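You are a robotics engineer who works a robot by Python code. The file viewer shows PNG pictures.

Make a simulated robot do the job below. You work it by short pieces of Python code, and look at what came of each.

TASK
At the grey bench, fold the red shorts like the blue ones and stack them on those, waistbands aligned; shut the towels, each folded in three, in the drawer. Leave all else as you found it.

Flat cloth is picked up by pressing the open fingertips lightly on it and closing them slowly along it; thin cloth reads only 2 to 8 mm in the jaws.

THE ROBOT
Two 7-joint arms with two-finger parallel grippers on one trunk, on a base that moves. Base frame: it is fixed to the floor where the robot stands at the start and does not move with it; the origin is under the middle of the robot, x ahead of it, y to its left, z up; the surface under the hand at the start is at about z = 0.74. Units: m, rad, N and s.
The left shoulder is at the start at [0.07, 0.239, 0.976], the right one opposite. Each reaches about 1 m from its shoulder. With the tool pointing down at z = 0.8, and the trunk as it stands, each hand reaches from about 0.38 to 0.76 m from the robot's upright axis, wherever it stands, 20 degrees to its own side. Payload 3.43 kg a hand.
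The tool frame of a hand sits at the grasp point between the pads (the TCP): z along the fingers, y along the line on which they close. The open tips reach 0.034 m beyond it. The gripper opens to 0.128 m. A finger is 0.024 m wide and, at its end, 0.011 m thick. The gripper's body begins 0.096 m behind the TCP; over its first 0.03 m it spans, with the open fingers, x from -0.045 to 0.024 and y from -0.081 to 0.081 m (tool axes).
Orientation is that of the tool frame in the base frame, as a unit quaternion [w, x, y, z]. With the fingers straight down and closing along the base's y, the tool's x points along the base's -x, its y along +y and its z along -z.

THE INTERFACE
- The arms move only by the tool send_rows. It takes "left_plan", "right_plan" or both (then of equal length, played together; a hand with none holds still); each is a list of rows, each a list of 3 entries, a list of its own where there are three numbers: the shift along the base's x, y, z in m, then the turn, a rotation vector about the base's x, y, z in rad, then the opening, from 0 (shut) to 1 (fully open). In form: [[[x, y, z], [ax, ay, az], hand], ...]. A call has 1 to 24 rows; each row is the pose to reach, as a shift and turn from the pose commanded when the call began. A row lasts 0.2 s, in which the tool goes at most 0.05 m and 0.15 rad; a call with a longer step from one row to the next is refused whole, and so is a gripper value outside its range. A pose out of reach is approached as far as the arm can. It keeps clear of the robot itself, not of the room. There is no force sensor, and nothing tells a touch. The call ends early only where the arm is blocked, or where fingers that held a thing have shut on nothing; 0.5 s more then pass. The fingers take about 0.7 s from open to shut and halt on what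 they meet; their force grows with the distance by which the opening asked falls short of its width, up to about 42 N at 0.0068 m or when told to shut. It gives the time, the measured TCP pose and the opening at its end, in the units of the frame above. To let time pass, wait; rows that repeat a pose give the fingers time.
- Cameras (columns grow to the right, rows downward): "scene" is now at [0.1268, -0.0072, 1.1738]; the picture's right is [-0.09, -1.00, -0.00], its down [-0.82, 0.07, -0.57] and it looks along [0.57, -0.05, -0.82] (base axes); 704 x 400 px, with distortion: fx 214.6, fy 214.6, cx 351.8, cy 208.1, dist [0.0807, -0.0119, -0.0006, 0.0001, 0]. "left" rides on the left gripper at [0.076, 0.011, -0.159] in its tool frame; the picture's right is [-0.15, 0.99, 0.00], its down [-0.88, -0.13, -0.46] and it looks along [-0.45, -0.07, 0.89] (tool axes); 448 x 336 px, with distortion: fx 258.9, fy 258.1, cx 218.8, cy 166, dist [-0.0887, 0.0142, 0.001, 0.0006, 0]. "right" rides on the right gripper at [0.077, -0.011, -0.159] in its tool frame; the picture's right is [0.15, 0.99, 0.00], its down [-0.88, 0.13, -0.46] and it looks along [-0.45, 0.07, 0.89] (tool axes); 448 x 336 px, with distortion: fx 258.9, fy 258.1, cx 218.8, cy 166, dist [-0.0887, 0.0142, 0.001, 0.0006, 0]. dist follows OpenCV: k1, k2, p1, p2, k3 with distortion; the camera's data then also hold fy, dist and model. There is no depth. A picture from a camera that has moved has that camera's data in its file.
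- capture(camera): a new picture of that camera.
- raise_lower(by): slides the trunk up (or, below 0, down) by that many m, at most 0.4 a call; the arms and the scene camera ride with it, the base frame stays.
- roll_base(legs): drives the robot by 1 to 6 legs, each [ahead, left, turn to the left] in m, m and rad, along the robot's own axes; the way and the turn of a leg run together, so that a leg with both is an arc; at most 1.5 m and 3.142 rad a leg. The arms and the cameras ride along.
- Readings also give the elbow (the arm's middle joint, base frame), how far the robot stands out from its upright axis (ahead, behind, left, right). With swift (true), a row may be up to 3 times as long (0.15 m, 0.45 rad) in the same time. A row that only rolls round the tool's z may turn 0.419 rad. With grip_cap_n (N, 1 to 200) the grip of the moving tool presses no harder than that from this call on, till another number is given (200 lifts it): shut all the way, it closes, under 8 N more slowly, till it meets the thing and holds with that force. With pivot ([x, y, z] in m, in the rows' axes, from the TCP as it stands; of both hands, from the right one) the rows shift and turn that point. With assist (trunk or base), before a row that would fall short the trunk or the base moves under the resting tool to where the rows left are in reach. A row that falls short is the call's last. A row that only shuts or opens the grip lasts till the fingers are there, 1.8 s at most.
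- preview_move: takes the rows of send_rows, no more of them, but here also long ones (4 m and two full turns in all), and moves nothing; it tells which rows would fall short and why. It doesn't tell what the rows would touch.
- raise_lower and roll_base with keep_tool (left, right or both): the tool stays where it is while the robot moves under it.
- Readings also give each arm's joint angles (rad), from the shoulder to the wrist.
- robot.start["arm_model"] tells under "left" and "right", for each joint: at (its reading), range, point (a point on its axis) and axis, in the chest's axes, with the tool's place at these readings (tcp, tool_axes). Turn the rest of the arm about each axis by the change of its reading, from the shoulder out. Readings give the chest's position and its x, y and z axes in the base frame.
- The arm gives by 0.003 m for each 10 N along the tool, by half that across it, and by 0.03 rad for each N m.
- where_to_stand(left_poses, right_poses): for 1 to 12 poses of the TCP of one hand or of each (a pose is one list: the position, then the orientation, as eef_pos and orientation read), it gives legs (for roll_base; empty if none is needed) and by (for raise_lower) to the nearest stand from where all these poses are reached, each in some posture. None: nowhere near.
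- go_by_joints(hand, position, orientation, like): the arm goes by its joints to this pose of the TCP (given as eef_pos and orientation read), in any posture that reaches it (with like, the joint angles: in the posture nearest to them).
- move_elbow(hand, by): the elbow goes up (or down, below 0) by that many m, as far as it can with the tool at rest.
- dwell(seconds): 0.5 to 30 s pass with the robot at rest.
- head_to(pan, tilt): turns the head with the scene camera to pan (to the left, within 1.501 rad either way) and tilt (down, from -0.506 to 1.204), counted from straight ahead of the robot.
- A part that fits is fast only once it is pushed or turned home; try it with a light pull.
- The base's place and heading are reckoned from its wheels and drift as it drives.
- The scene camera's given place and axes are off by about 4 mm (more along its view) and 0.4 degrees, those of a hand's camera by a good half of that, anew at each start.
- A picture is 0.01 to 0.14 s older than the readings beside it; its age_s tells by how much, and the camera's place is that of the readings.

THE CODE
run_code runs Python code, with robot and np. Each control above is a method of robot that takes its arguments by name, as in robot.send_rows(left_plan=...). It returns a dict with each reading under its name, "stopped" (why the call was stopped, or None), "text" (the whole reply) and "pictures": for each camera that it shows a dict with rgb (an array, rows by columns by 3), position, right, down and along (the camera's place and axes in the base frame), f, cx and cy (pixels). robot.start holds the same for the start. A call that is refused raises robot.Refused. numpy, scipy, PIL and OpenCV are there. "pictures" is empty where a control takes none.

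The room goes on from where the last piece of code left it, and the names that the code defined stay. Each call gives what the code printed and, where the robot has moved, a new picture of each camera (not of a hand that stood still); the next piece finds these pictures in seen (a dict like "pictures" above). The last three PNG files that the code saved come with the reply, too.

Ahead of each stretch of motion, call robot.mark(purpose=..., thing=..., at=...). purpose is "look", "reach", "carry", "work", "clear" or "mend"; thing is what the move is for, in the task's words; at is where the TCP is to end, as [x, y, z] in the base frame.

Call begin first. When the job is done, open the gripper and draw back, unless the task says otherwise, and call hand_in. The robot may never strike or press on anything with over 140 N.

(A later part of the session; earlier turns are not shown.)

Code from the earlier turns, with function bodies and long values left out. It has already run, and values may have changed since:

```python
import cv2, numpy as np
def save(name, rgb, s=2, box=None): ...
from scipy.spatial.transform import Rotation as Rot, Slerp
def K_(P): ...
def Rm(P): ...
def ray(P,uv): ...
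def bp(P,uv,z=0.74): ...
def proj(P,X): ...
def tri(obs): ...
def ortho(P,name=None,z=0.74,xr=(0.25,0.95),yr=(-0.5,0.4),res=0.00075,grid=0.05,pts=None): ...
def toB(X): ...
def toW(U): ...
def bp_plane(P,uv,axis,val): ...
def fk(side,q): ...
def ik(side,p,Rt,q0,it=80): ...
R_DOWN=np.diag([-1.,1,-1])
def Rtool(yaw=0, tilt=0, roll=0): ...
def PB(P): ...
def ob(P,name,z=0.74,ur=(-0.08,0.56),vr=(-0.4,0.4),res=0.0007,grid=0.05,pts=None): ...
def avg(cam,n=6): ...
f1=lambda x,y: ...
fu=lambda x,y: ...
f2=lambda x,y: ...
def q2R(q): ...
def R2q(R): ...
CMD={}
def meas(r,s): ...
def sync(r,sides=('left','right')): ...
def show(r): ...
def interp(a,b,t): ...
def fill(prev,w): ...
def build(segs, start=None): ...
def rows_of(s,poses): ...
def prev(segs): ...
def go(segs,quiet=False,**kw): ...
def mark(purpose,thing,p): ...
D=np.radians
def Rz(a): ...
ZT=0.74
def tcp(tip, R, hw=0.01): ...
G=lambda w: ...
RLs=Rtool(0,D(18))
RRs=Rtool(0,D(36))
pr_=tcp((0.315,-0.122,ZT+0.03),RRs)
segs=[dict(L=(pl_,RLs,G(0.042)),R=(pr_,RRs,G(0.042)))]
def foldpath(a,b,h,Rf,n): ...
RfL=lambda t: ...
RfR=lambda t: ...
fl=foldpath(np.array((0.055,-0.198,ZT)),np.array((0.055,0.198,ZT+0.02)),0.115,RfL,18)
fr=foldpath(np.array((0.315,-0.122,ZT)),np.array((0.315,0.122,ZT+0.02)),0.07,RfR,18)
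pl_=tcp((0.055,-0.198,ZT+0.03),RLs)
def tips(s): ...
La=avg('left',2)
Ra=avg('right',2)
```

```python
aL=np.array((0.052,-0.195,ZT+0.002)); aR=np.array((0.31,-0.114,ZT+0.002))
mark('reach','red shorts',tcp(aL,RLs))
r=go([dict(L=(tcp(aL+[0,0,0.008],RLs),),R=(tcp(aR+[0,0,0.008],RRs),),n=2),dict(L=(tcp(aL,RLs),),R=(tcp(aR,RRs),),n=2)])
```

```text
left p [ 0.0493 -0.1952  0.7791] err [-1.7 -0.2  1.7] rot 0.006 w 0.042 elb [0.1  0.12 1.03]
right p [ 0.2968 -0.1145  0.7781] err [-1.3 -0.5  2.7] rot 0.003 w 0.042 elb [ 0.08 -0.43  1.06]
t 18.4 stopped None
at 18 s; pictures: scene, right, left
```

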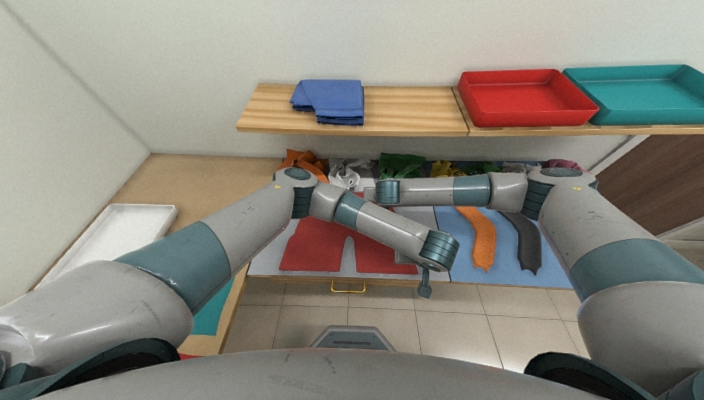

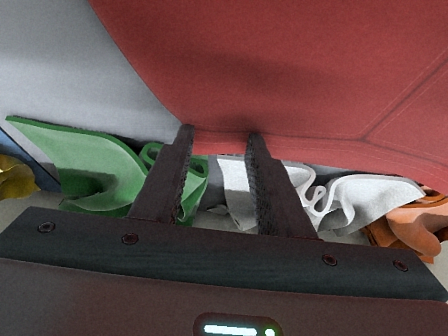

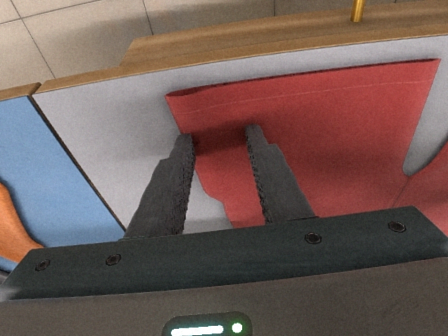

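```python
aL[2]=ZT+0.0; aR[2]=ZT+0.001
r=go([dict(L=(tcp(aL,RLs),),R=(tcp(aR,RRs),),n=1),dict(L=(None,None,0),R=(None,None,0),n=7),dict(L=(None,None,0),R=(None,None,0),n=1)])
save('a.png',robot.capture(camera='left')['pictures']['left']['rgb'],4,(130,60,310,220))
save('b.png',robot.capture(camera='right')['pictures']['right']['rgb'],4,(130,60,310,220))
```

```text
left p [ 0.0501 -0.1953  0.7788] err [-0.9 -0.3  3.4] rot 0.009 w 0.0064 elb [0.09 0.12 1.03]
right p [ 0.296  -0.1143  0.7777] err [-2.1 -0.3  3.3] rot 0.006 w 0.004 elb [ 0.08 -0.43  1.06]
t 25.8 stopped None
at 26 s; pictures: scene, right, left, a.png, b.png
```

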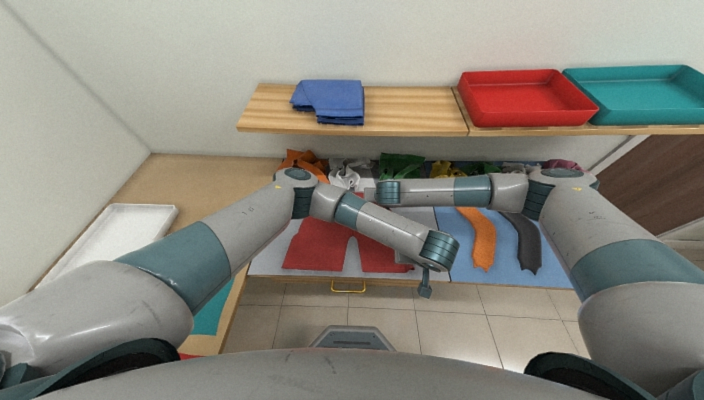

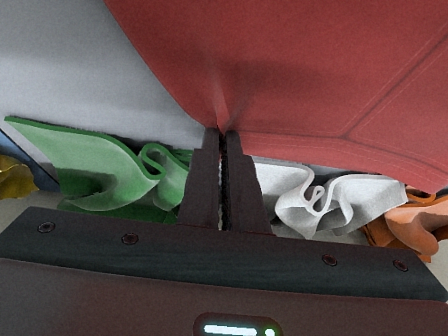

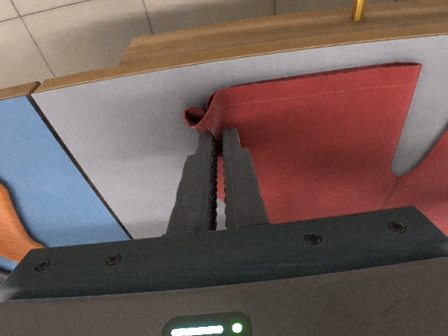

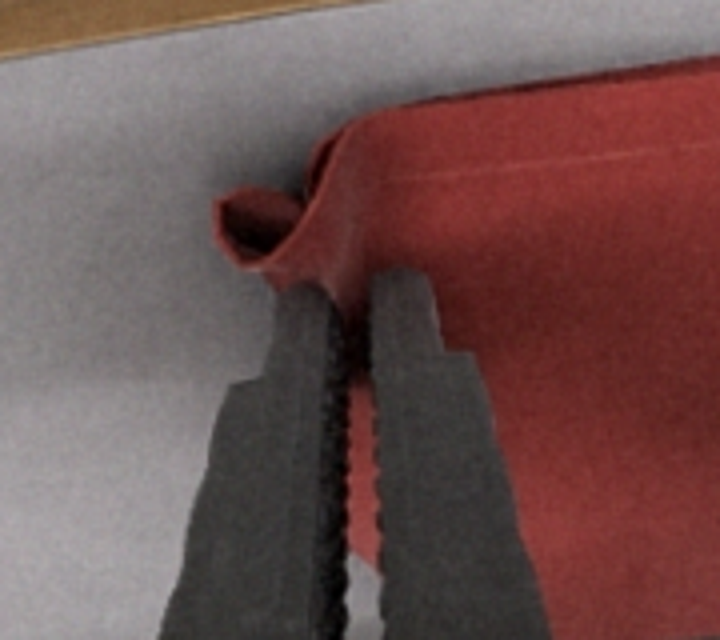

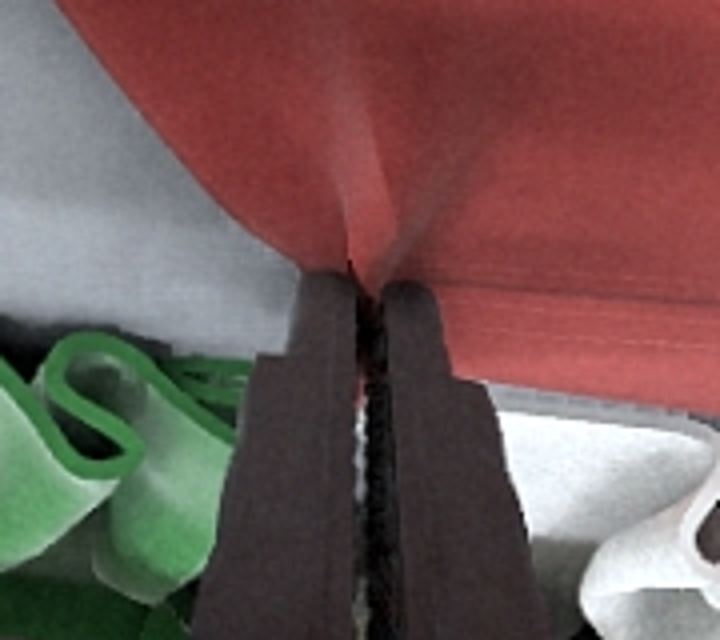

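```python
P=avg('scene',3); Ra=avg('right',2); La=avg('left',2)
ob(P,'a.png',z=0.743,ur=(-0.03,0.4),vr=(-0.3,0.3),res=0.0006,grid=0.02)
ob(Ra,'b.png',z=0.745,ur=(0.16,0.42),vr=(-0.22,0.18),res=0.0004,grid=0.02)
ob(La,'c.png',z=0.745,ur=(-0.04,0.22),vr=(-0.3,0.1),res=0.0004,grid=0.02)
```

```text
at 26 s; pictures: a.png, b.png, c.png
```

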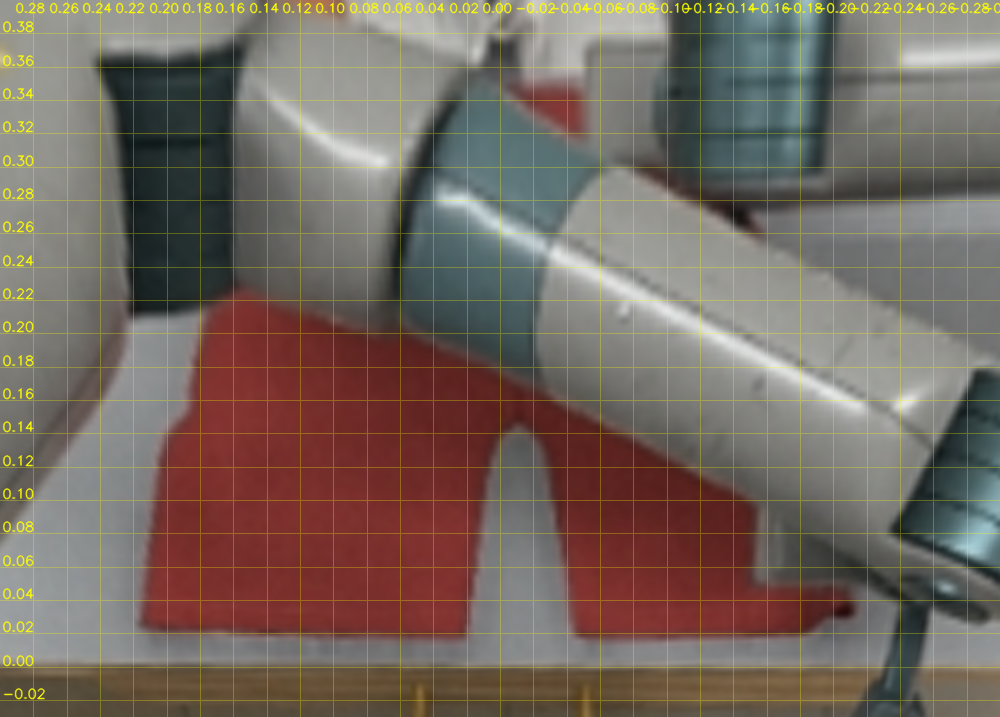

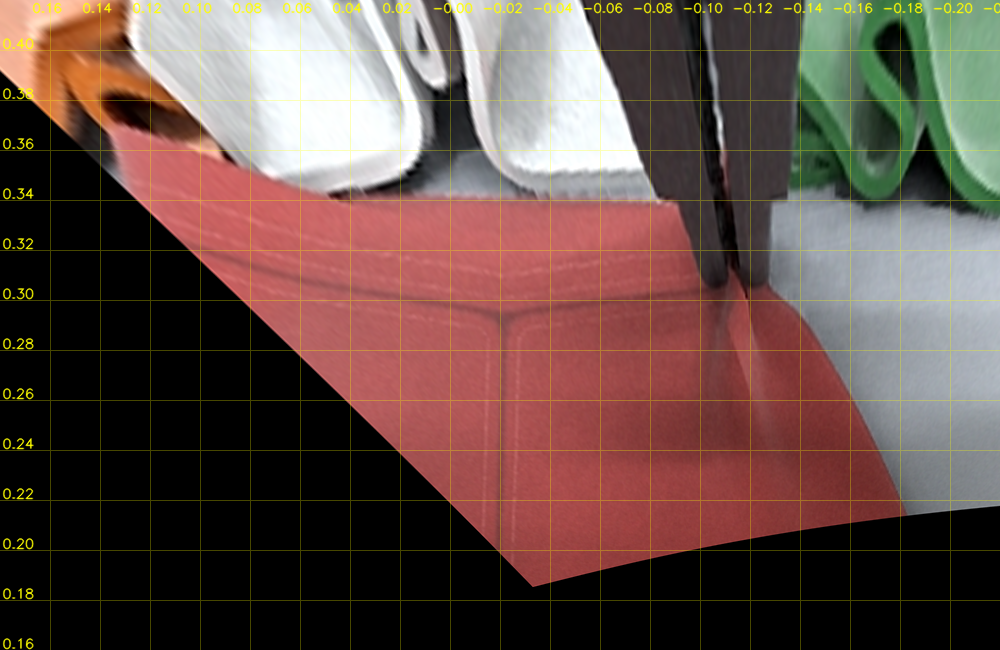

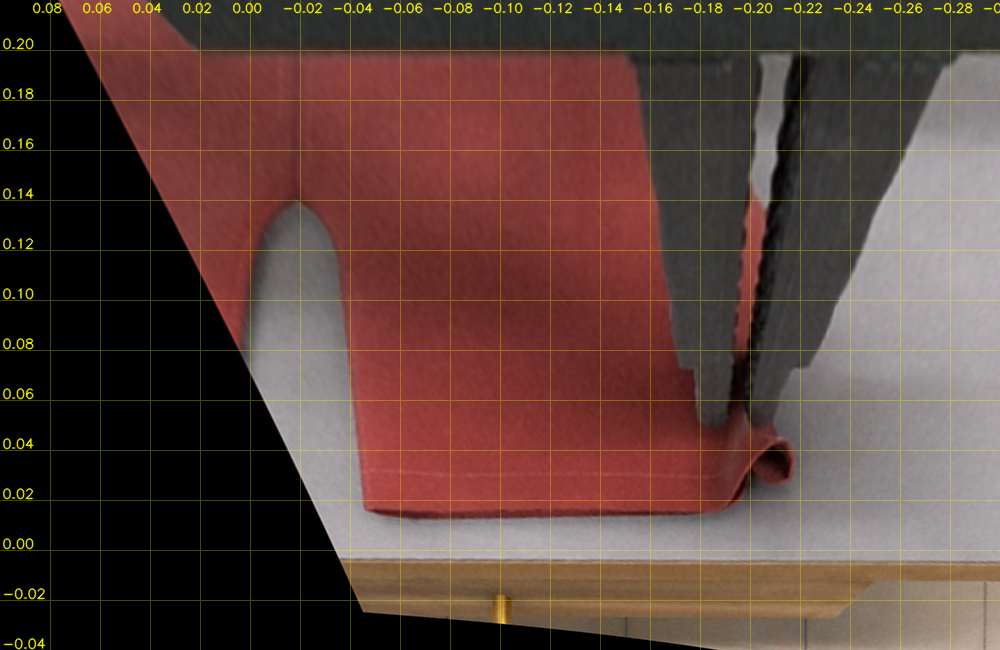

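```python
bL=np.array((0.055,0.156,ZT+0.02)); bR=np.array((0.308,0.076,ZT+0.02))
fl=foldpath(aL,bL,0.11,RfL,18); fr=foldpath(aR,bR,0.055,RfR,18)
segs=[dict(L=a,R=b,v=0.05) for a,b in zip(fl,fr)]
rr=prev(segs)
if 'every row' in rr['text']:
    mark('work','red shorts',fl[-1][0]); r=go(segs)
```

```text
18 rows: every row is in reach
left p [0.055  0.1721 0.7931] err [0.  1.7 2.3] rot 0.007 w 0.0029 elb [-0.08  0.57  1.09]
right p [0.2952 0.0902 0.7921] err [-2.   1.5  0.8] rot 0.006 w 0.0037 elb [ 0.11 -0.16  1.08]
t 30.0 stopped None
at 30 s; pictures: scene, right, left
```

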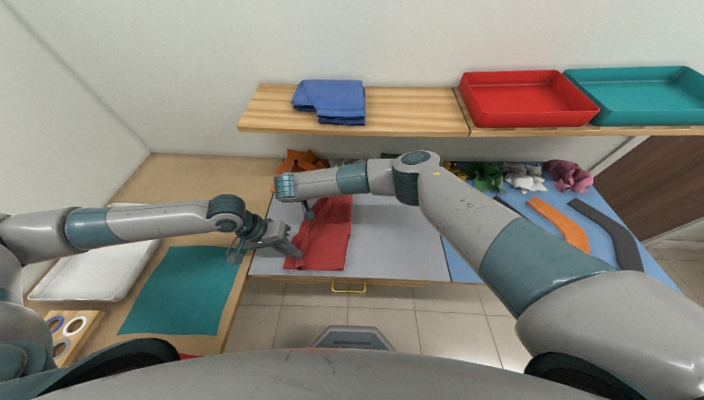

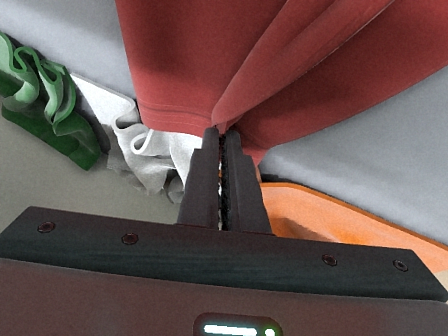

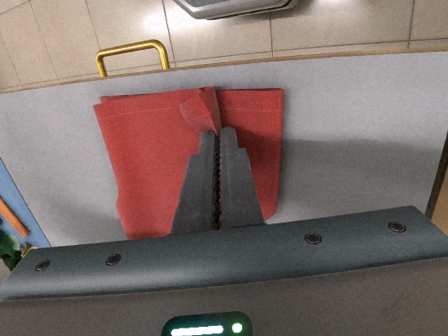

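```python
def look(ur=(-0.05,0.42),vr=(-0.15,0.32),res=0.0005,z=0.748,cams=('scene','left','right'),grid=0.02,n=3):
    out={}
    for c,nm in zip(cams,'abc'):
        out[c]=avg(c,n); ob(out[c],nm+'.png',z=z,ur=ur,vr=vr,res=res,grid=grid)
    return out
S=look()
```

```text
at 30 s; pictures: a.png, b.png, c.png
```

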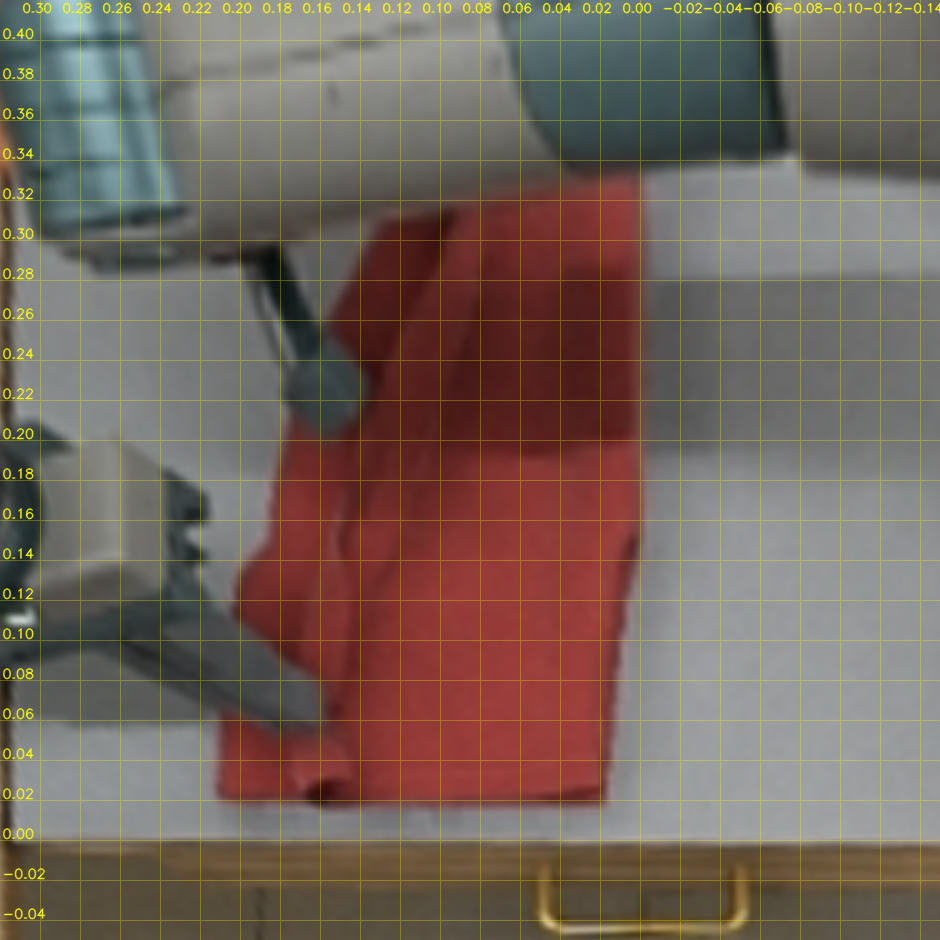

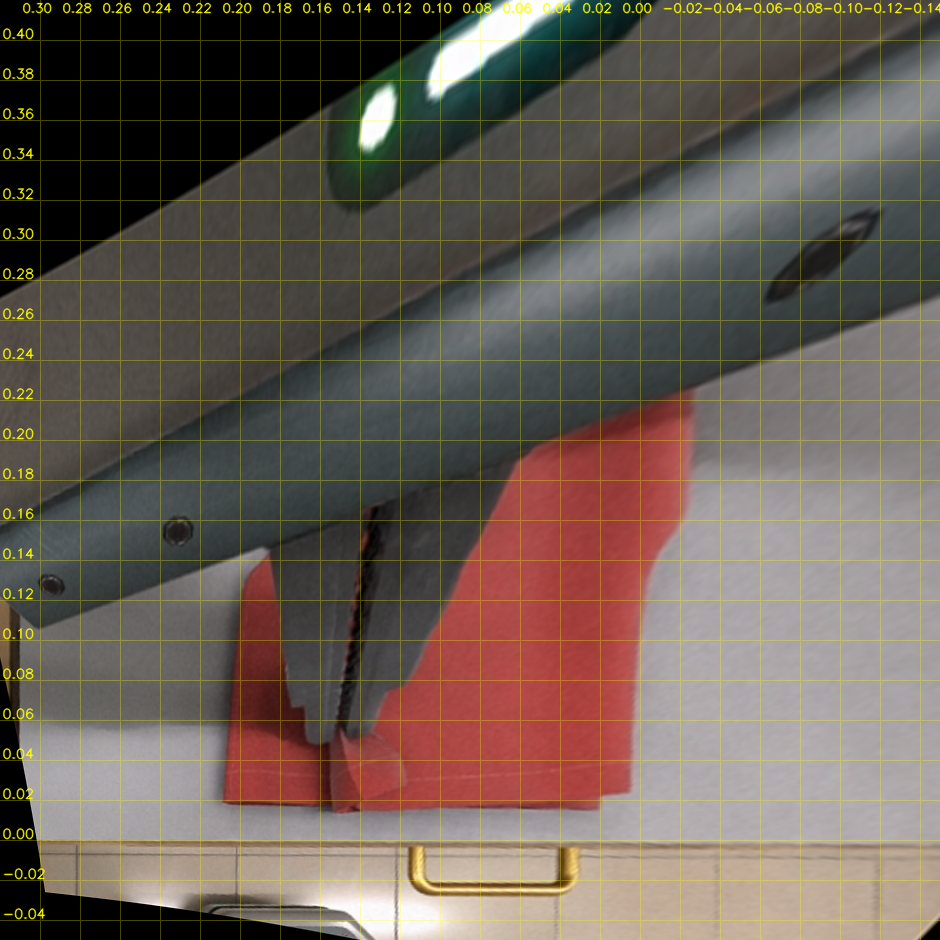

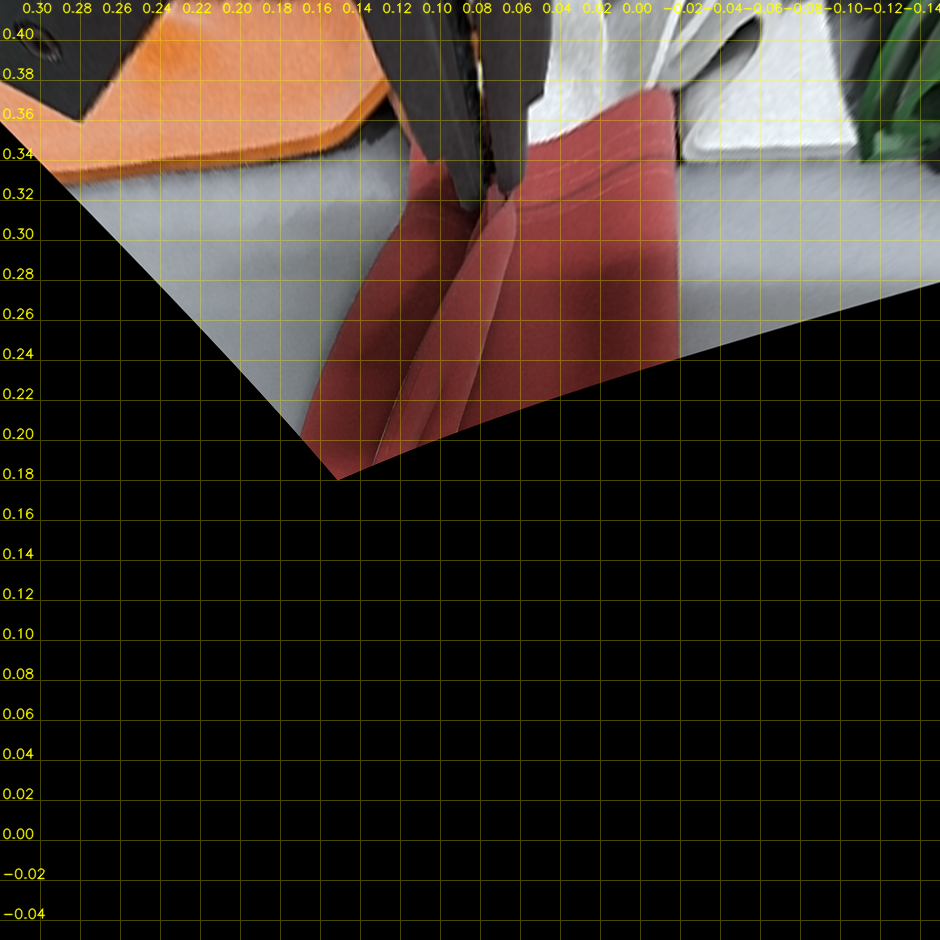

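```python
pL,RL_,_=CMD['left']; pR,RR_,_=CMD['right']
d=lambda *a:np.array(a,float)
mark('clear','red shorts',pL+d(0,0.08,0.07))
r=go([dict(L=(pL+d(0,0.015,0.004),None,G(0.03)),R=(pR+d(0,0.015,0.004),None,G(0.03)),n=3),
      dict(L=(pL+d(0,0.055,0.012),None,G(0.04)),R=(pR+d(0,0.055,0.012),None,G(0.04)),n=3),
      dict(L=(pL+d(0.0,0.10,0.07),None,G(0.05)),R=(pR+d(-0.02,0.05,0.06),None,G(0.05)),n=2)])
S=look()
```

```text
left p [0.0537 0.2704 0.8621] err [-1.3  0.1  1.3] rot 0.005 w 0.0499 elb [-0.15  0.62  1.16]
right p [0.2762 0.1384 0.8513] err [-1.1 -0.3 -0. ] rot 0.004 w 0.0497 elb [ 0.11 -0.12  1.1 ]
t 32.9 stopped None
at 33 s; pictures: scene, right, left, a.png, b.png, c.png
```

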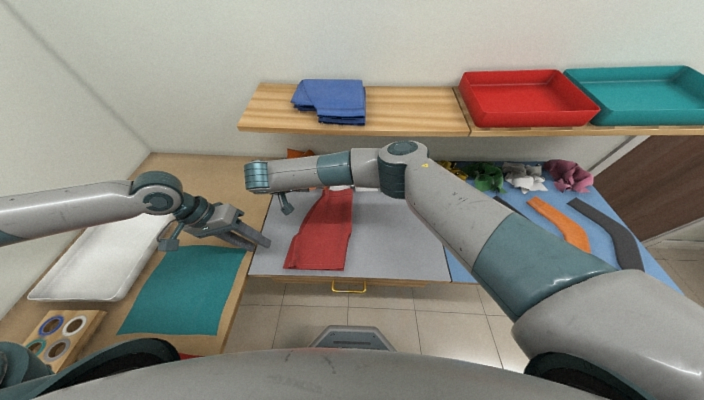

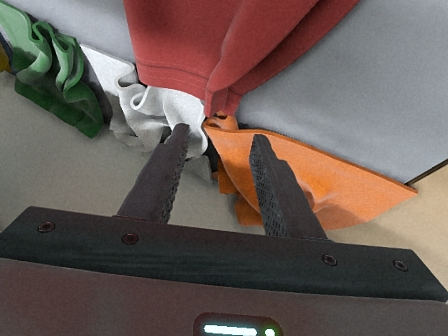

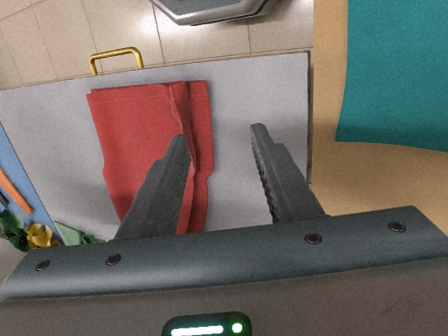

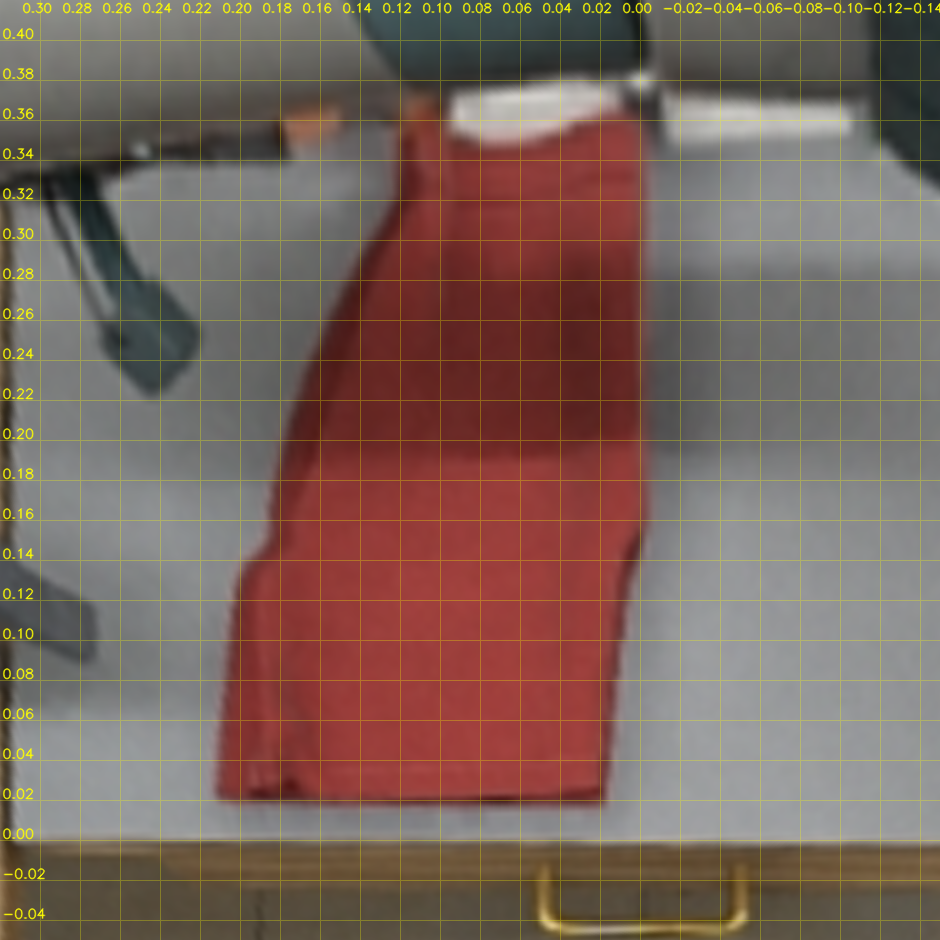

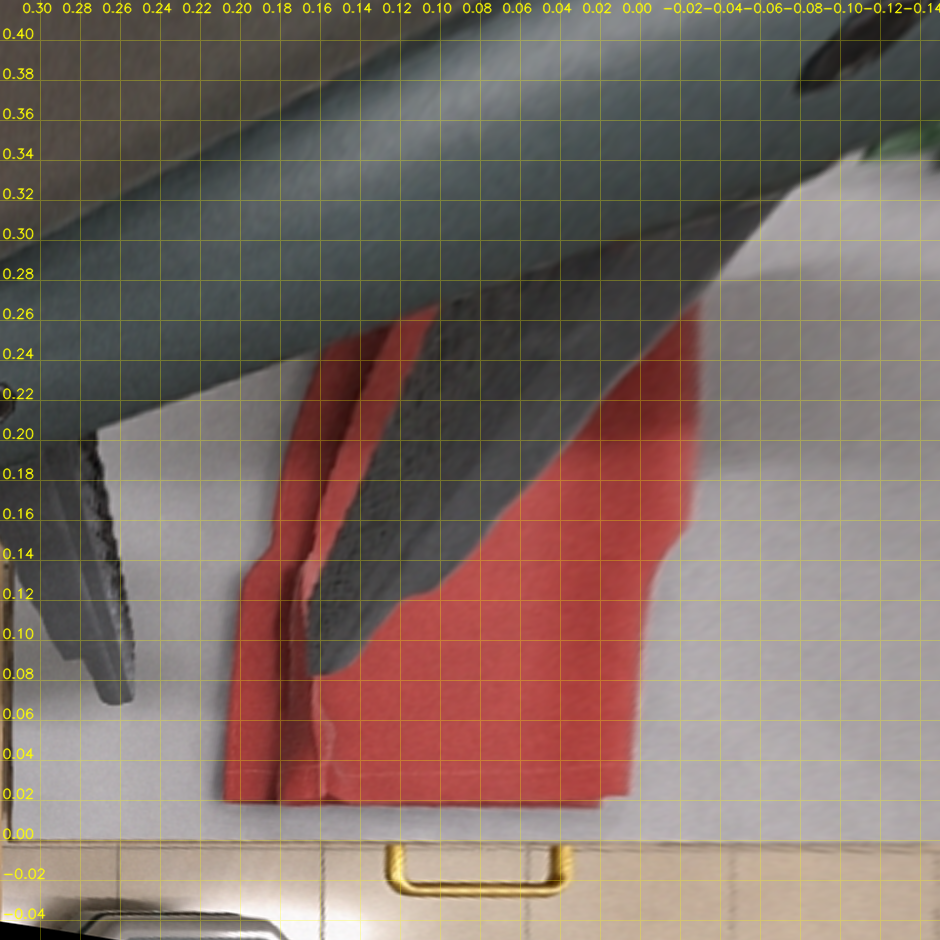

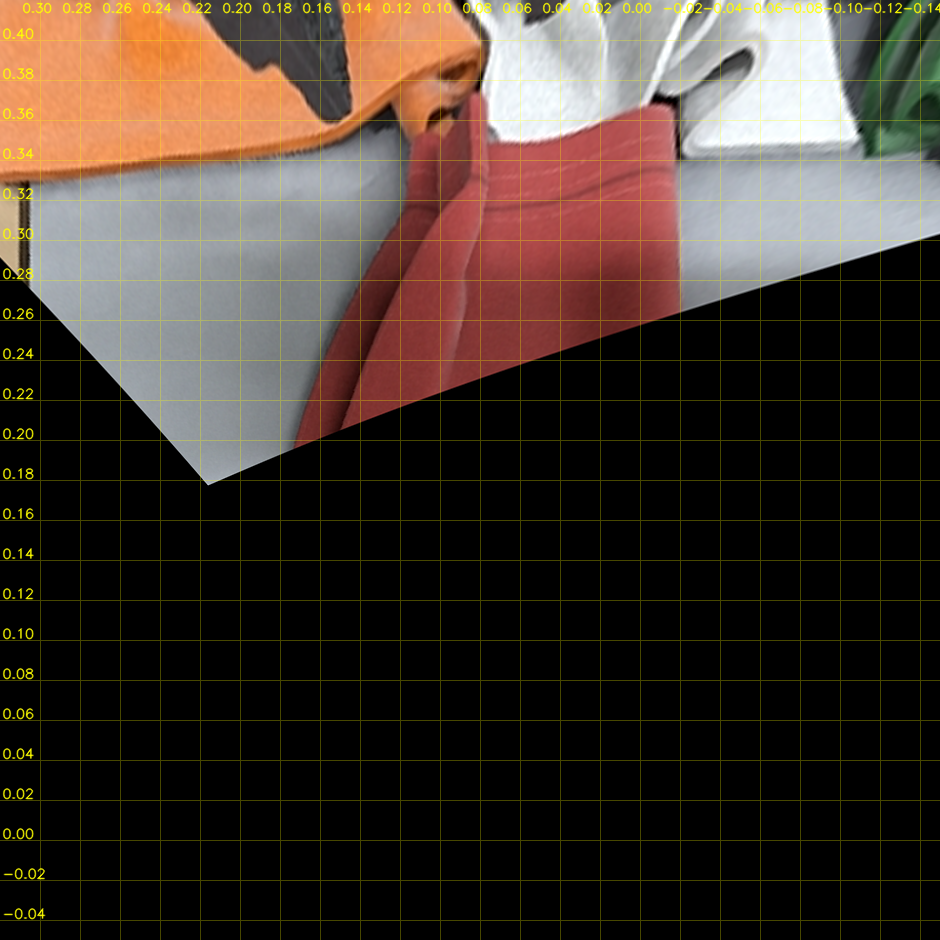

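```python
save('a.png',S['scene']['rgb'],9,(270,175,370,280))
save('b.png',S['left']['rgb'][::-1,::-1],5,(215,85,375,270))
save('c.png',S['right']['rgb'][::-1,::-1],4,(70,180,350,336))
print(toB(S['left']['position']),toB(S['right']['position']),toB(S['scene']['position']))
```

```text
[-0.0229  0.3478  1.0025] [0.1237 0.1605 0.9384] [-0.2186 -0.0153  1.424 ]
at 33 s; pictures: a.png, b.png, c.png
```

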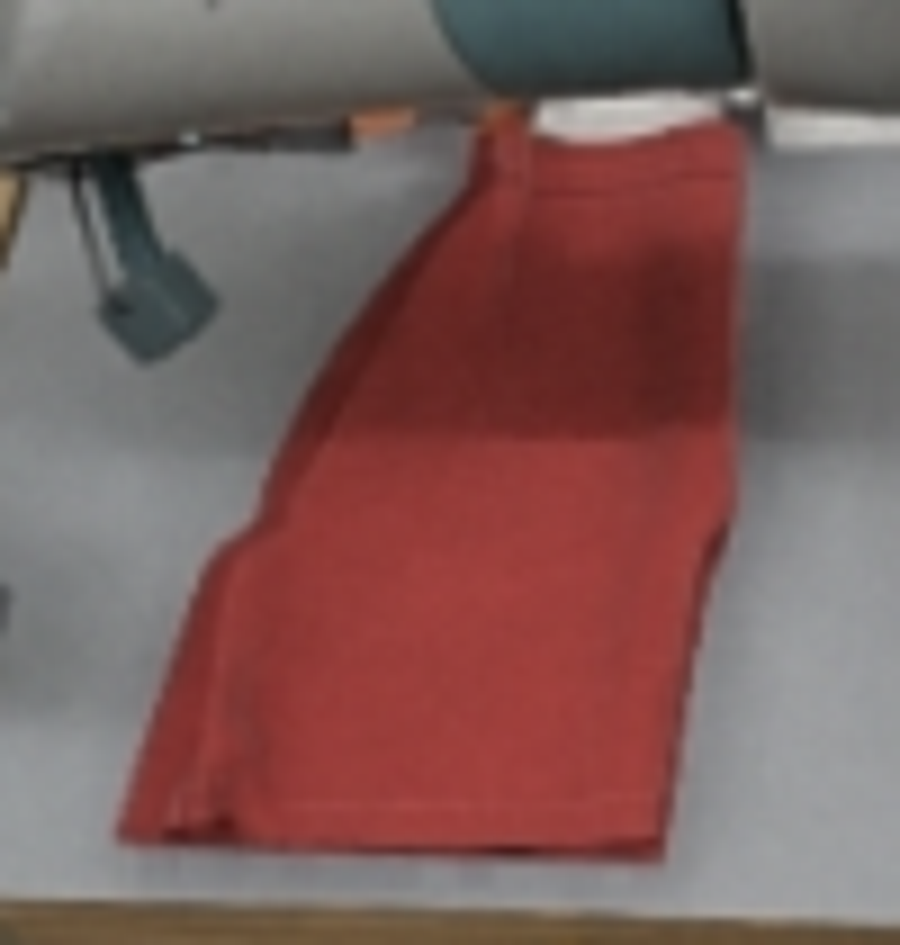

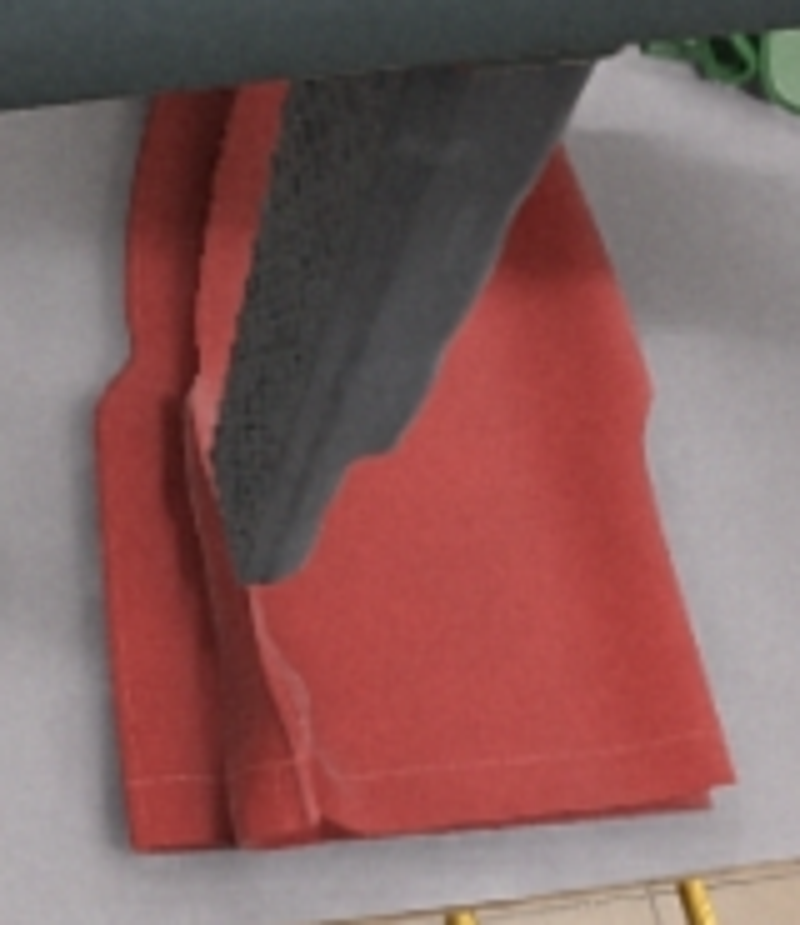

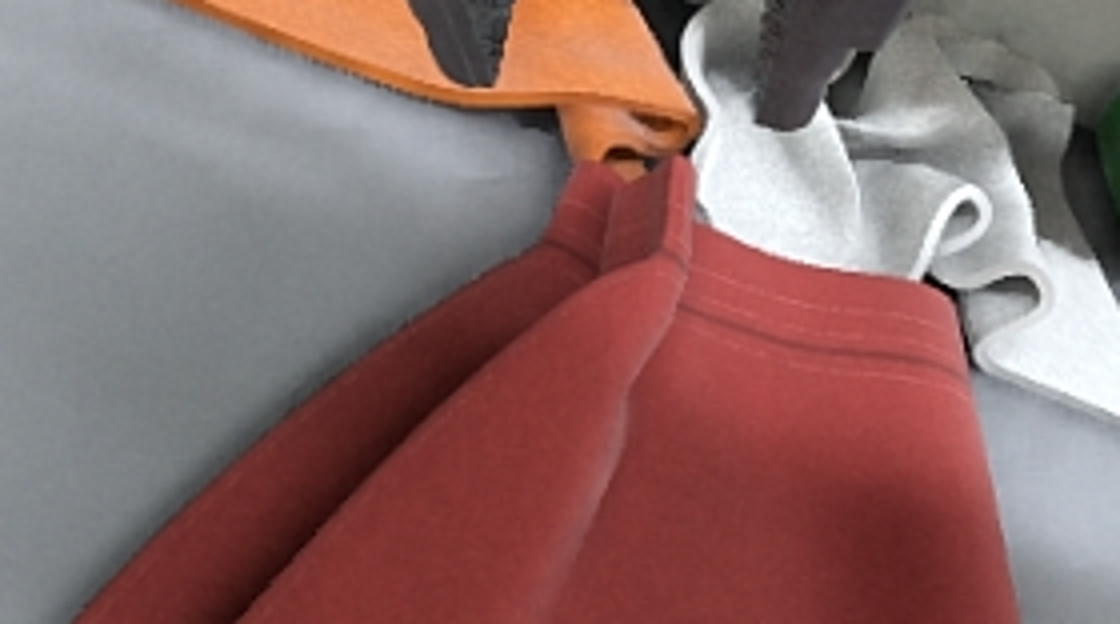

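```python
RL1=Rtool(0,D(0),D(-20)); RR1=Rtool(0,D(34),D(-18))
segs=[dict(L=(tcp((0.08,0.135,ZT+0.055),RL1),RL1,G(0.015)),R=(tcp((0.295,0.06,ZT+0.055),RR1),RR1,G(0.015))),
      dict(L=(tcp((0.08,0.125,ZT+0.017),RL1),),R=(tcp((0.295,0.055,ZT+0.018),RR1),),n=2),
      dict(L=(tcp((0.08,0.16,ZT+0.014),RL1),),R=(tcp((0.295,0.085,ZT+0.015),RR1),),n=2),
      dict(L=(tcp((0.08,0.235,ZT+0.014),RL1),),R=(tcp((0.295,0.16,ZT+0.015),RR1),),n=4),
      dict(L=(tcp((0.08,0.26,ZT+0.07),RL1),),R=(tcp((0.28,0.15,ZT+0.07),RR1),),n=2)]
rr=prev(segs)
if 'every row' in rr['text']:
    mark('work','red shorts',segs[3]['L'][0]); r=go(segs); S=look()
```

```text
13 rows: every row is in reach
left p [0.0784 0.271  0.8428] err [-1.6 -0.6  0.9] rot 0.002 w 0.015 elb [-0.12  0.61  1.15]
right p [0.2685 0.1604 0.8421] err [-0.8 -0.1 -0. ] rot 0.006 w 0.0147 elb [ 0.11 -0.11  1.11]
t 36.1 stopped None
at 36 s; pictures: scene, right, left, a.png, b.png, c.png
```

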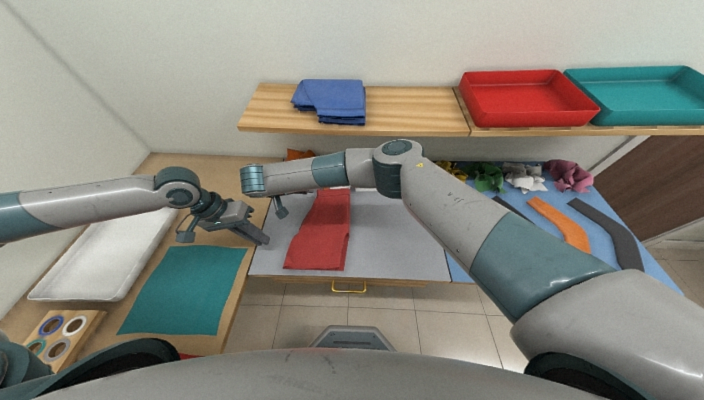

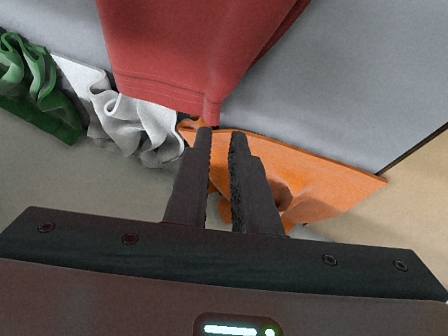

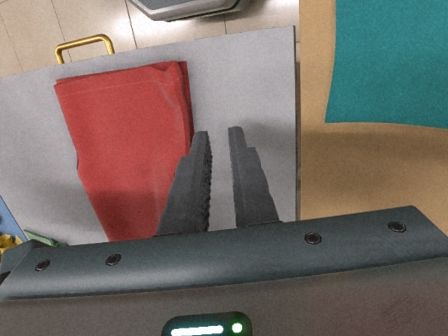

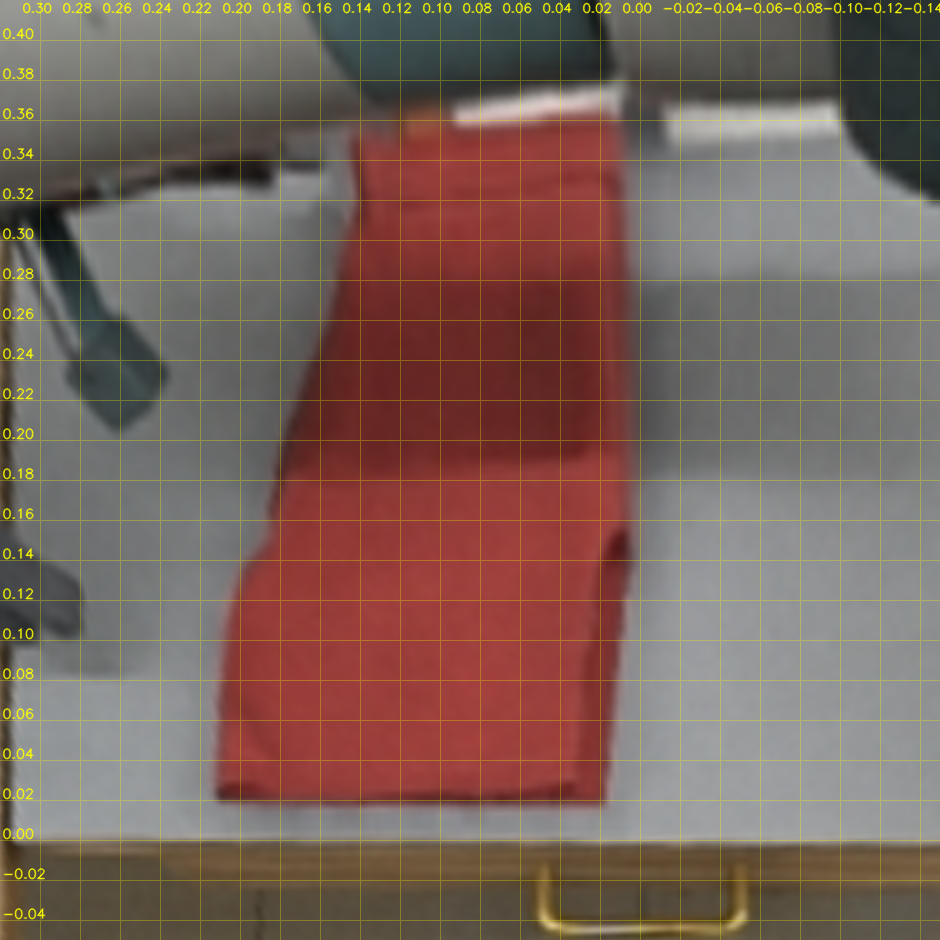

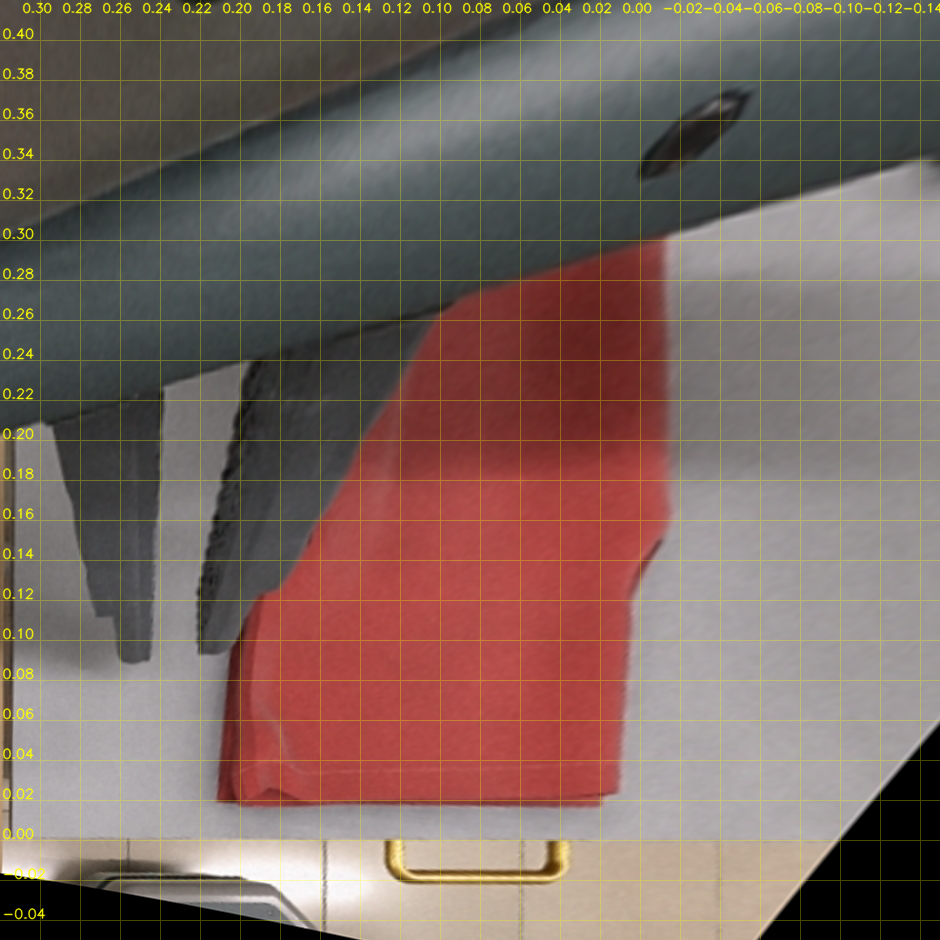

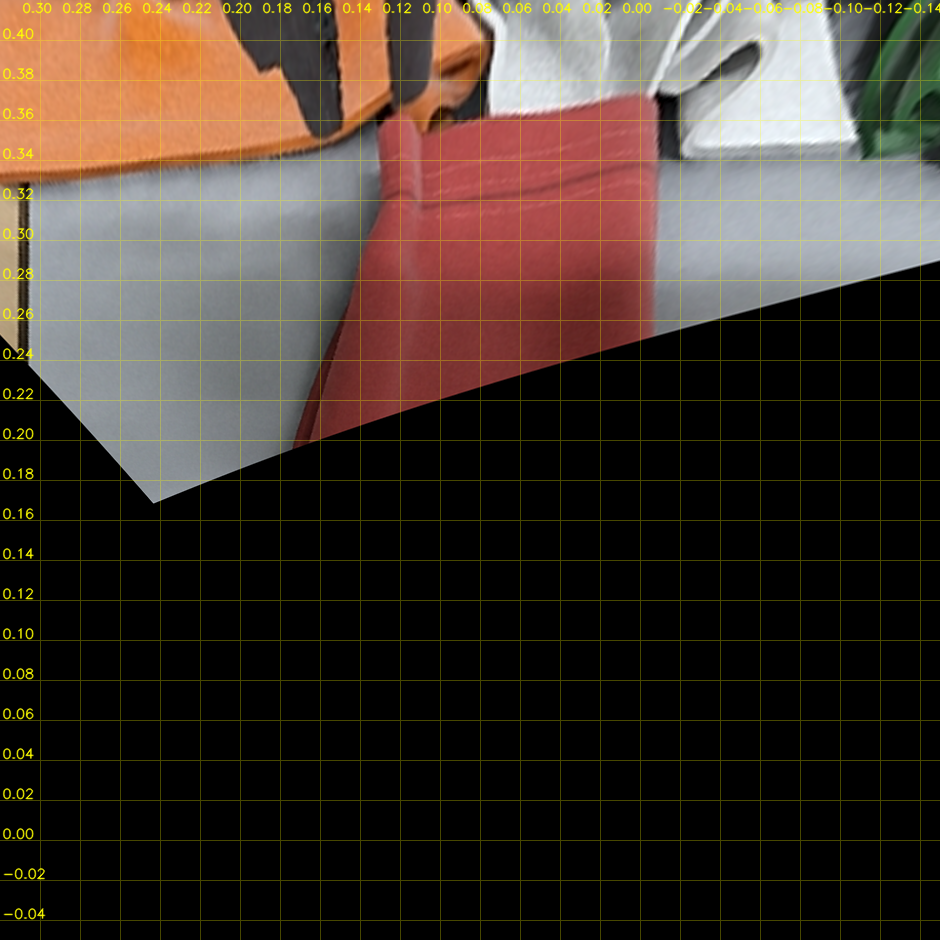

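```python
def spheres(s,p,R,g):
    w=g*0.128/2+0.006; cy=0.011 if s=='left' else -0.011
    L=[((0,0,-0.236),0.058),((0,0,-0.18),0.048),((0.076,cy,-0.165),0.026)]
    for y in (-0.065,0,0.065):
        for x in (-0.028,0.007):
            for z in (-0.113,-0.14): L.append(((x,y,z),0.02))
    for k in (-1,1):
        for z in (-0.08,-0.05,-0.02): L.append(((0,k*(w+0.003),z),0.013))
    C=np.array([a for a,b in L])@R.T+p
    return C,np.array([b for a,b in L])
def dbox(C,lo,hi):
    return np.linalg.norm(np.maximum(0,np.maximum(np.array(lo)-C,C-np.array(hi))),axis=1)
BOX={'shelf':((0.303,-1.0,1.038),(0.55,0.32,1.064)),'wall':((0.533,-2,0),(1,2,3)),'bench':((0,-1,0.70),(0.55,0.32,0.74)),'ltable':((-1,0.32,0.70),(0.55,1,0.745))}
def check(segs,start=None):
    pl=build(segs,start); n=len(next(iter(pl.values()))); res={}
    st_=start or CMD
    for i in range(n):
        sp={s:spheres(s,*(pl[s][i] if s in pl else st_[s])) for s in ('left','right')}
        for s in pl:
            for b,(lo,hi) in BOX.items():
                dd=dbox(sp[s][0],lo,hi)-sp[s][1]; k=s[0]+'-'+b
                if dd.min()<res.get(k,(9,))[0]: res[k]=(round(float(dd.min()),3),i,int(dd.argmin()))
        dd=np.linalg.norm(sp['left'][0][:,None]-sp['right'][0][None],axis=2)-sp['left'][1][:,None]-sp['right'][1][None]
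        if dd.min()<res.get('hands',(9,))[0]: res['hands']=(round(float(dd.min()),3),i)
    print({k:v for k,v in res.items() if v[0]<0.06})
    return min(v[0] for v in res.values())
def Ry(a): return Rot.from_euler('y',a).as_matrix()
def Rx(a): return Rot.from_euler('x',a).as_matrix()
def Rside(s,lean,pitch=0,yaw=0):
    # closing along u, camera on the upper side, body leaning out to the hand's own side; pitch>0: fingers point away from robot
    k=1 if s=='left' else -1
    return Rz(D(yaw))@Ry(D(-pitch))@Rx(D(-k*lean))@Rz(D(k*90))@R_DOWN
RLw=Rside('left',48); RRw=Rside('right',48); print(RLw,RRw)
wL=d(0.303,0.098,ZT); wR=d(0.303,0.03,ZT)
segs=[dict(L=(tcp((0.23,0.14,ZT+0.07),RLw),Rside('left',46,8),G(0.045)),R=(tcp((0.23,0.01,ZT+0.07),RRw),Rside('right',46,8),G(0.045))),
      dict(L=(tcp(wL+d(0,0,0.035),RLw),RLw),R=(tcp(wR+d(0,0,0.04),RRw),RRw),n=3)]
check(segs); prev(segs)
RfL=lambda t:Rside('left',np.interp(t,[0,1],[48,40]),np.interp(t,[0,0.3,1],[0,15,30]))
RfR=lambda t:Rside('right',np.interp(t,[0,1],[48,40]),np.interp(t,[0,0.3,1],[0,15,30]))
fl=foldpath(wL-d(0.018,0,0),d(0.04,0.098,ZT+0.03),0.085,RfL,14); fr=foldpath(wR-d(0.018,0,0),d(0.04,0.03,ZT+0.03),0.085,RfR,14)
s2=segs+[dict(L=a,R=b,v=0.05) for a,b in zip(fl,fr)]
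check(s2); prev(s2)
```

```text
[[-0.     -1.      0.    ]
 [-0.6691  0.     -0.7431]
 [ 0.7431 -0.     -0.6691]] [[-0.      1.      0.    ]
 [ 0.6691  0.      0.7431]
 [ 0.7431  0.     -0.6691]]
{'r-shelf': (0.008, 17, 0), 'l-shelf': (0.011, 17, 0), 'hands': (-0.004, 0)}
19 rows: every row is in reach
{'r-shelf': (0.008, 17, 0), 'r-bench': (0.05, 19, 17), 'l-shelf': (0.011, 17, 0), 'l-bench': (0.05, 19, 20), 'hands': (-0.004, 0)}
33 rows: every row is in reach
at 36 s; pictures: scene
```

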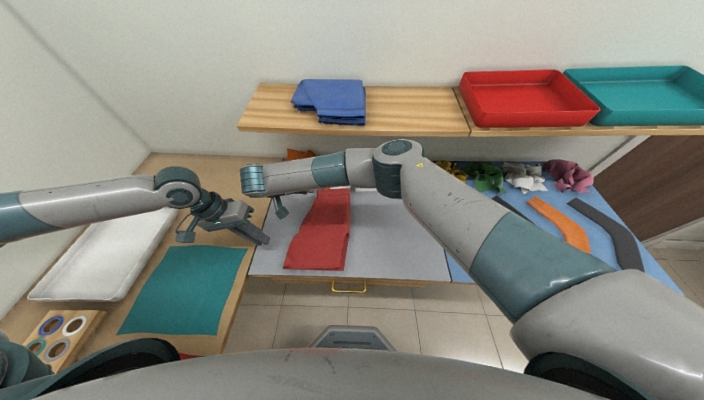

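```python
RLw=Rside('left',52); RRw=Rside('right',52)
gR=(tcp((0.225,0.01,ZT+0.05),RRw),Rside('right',50,10),G(0.045)); gL=(tcp((0.225,0.13,ZT+0.05),RLw),Rside('left',50,10),G(0.045))
segs=[dict(R=interp(CMD['right'],gR,0.25),L=fill(CMD['left'],(CMD['left'][0]+d(0,0.01,0),))),
      dict(L=gL,R=gR),
      dict(L=(tcp(wL+d(0,0,0.035),RLw),RLw),R=(tcp(wR+d(0,0,0.038),RRw),RRw),n=3)]
m=check(segs); rr=prev(segs)
if 'every row' in rr['text'] and m>0.005:
    mark('reach','red shorts',segs[-1]['R'][0]); r=go(segs)
    S=look(ur=(0.18,0.42),vr=(-0.08,0.22),res=0.0004,z=0.752,cams=('left','right'))
```

```text
{'r-shelf': (0.021, 10, 0), 'l-shelf': (0.031, 18, 0), 'hands': (0.005, 0)}
19 rows: every row is in reach
at 36 s; pictures: scene
```

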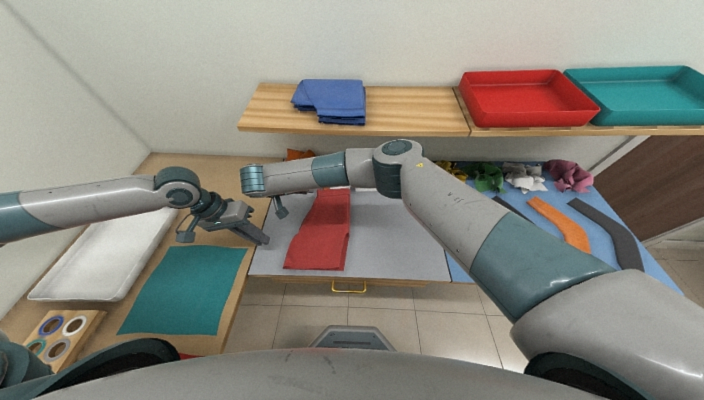

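```python
def hd(a,b):
    A_=spheres('left',*a); B_=spheres('right',*b)
    dd=np.linalg.norm(A_[0][:,None]-B_[0][None],axis=2)-A_[1][:,None]-B_[1][None]
    return round(dd.min(),3),np.unravel_index(dd.argmin(),dd.shape)
print(hd(CMD['left'],CMD['right']))
pl=build(segs); print([hd(a,b)[0] for a,b in zip(pl['left'],pl['right'])])
```

```text
(np.float64(-0.02), (np.int64(4), np.int64(0)))
[np.float64(0.005), np.float64(0.032), np.float64(0.059), np.float64(0.074), np.float64(0.083), np.float64(0.093), np.float64(0.104), np.float64(0.119), np.float64(0.137), np.float64(0.15), np.float64(0.148), np.float64(0.148), np.float64(0.15), np.float64(0.154), np.float64(0.159), np.float64(0.166), np.float64(0.149), np.float64(0.132), np.float64(0.115)]
at 36 s; pictures: none, as the robot has not moved
```

```python
mark('reach','red shorts',segs[-1]['R'][0]); r=go(segs)
S=look(ur=(0.18,0.42),vr=(-0.08,0.22),res=0.0004,z=0.752,cams=('left','right'))
```

```text
left p [0.3008 0.118  0.8048] err [-2.2 -0.6  1. ] rot 0.006 w 0.0453 elb [0.02 0.47 1.05]
right p [0.3012 0.0094 0.8077] err [-1.8 -0.   0.9] rot 0.003 w 0.0449 elb [ 0.02 -0.38  0.94]
t 40.7 stopped None
at 41 s; pictures: scene, right, left, a.png, b.png
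```

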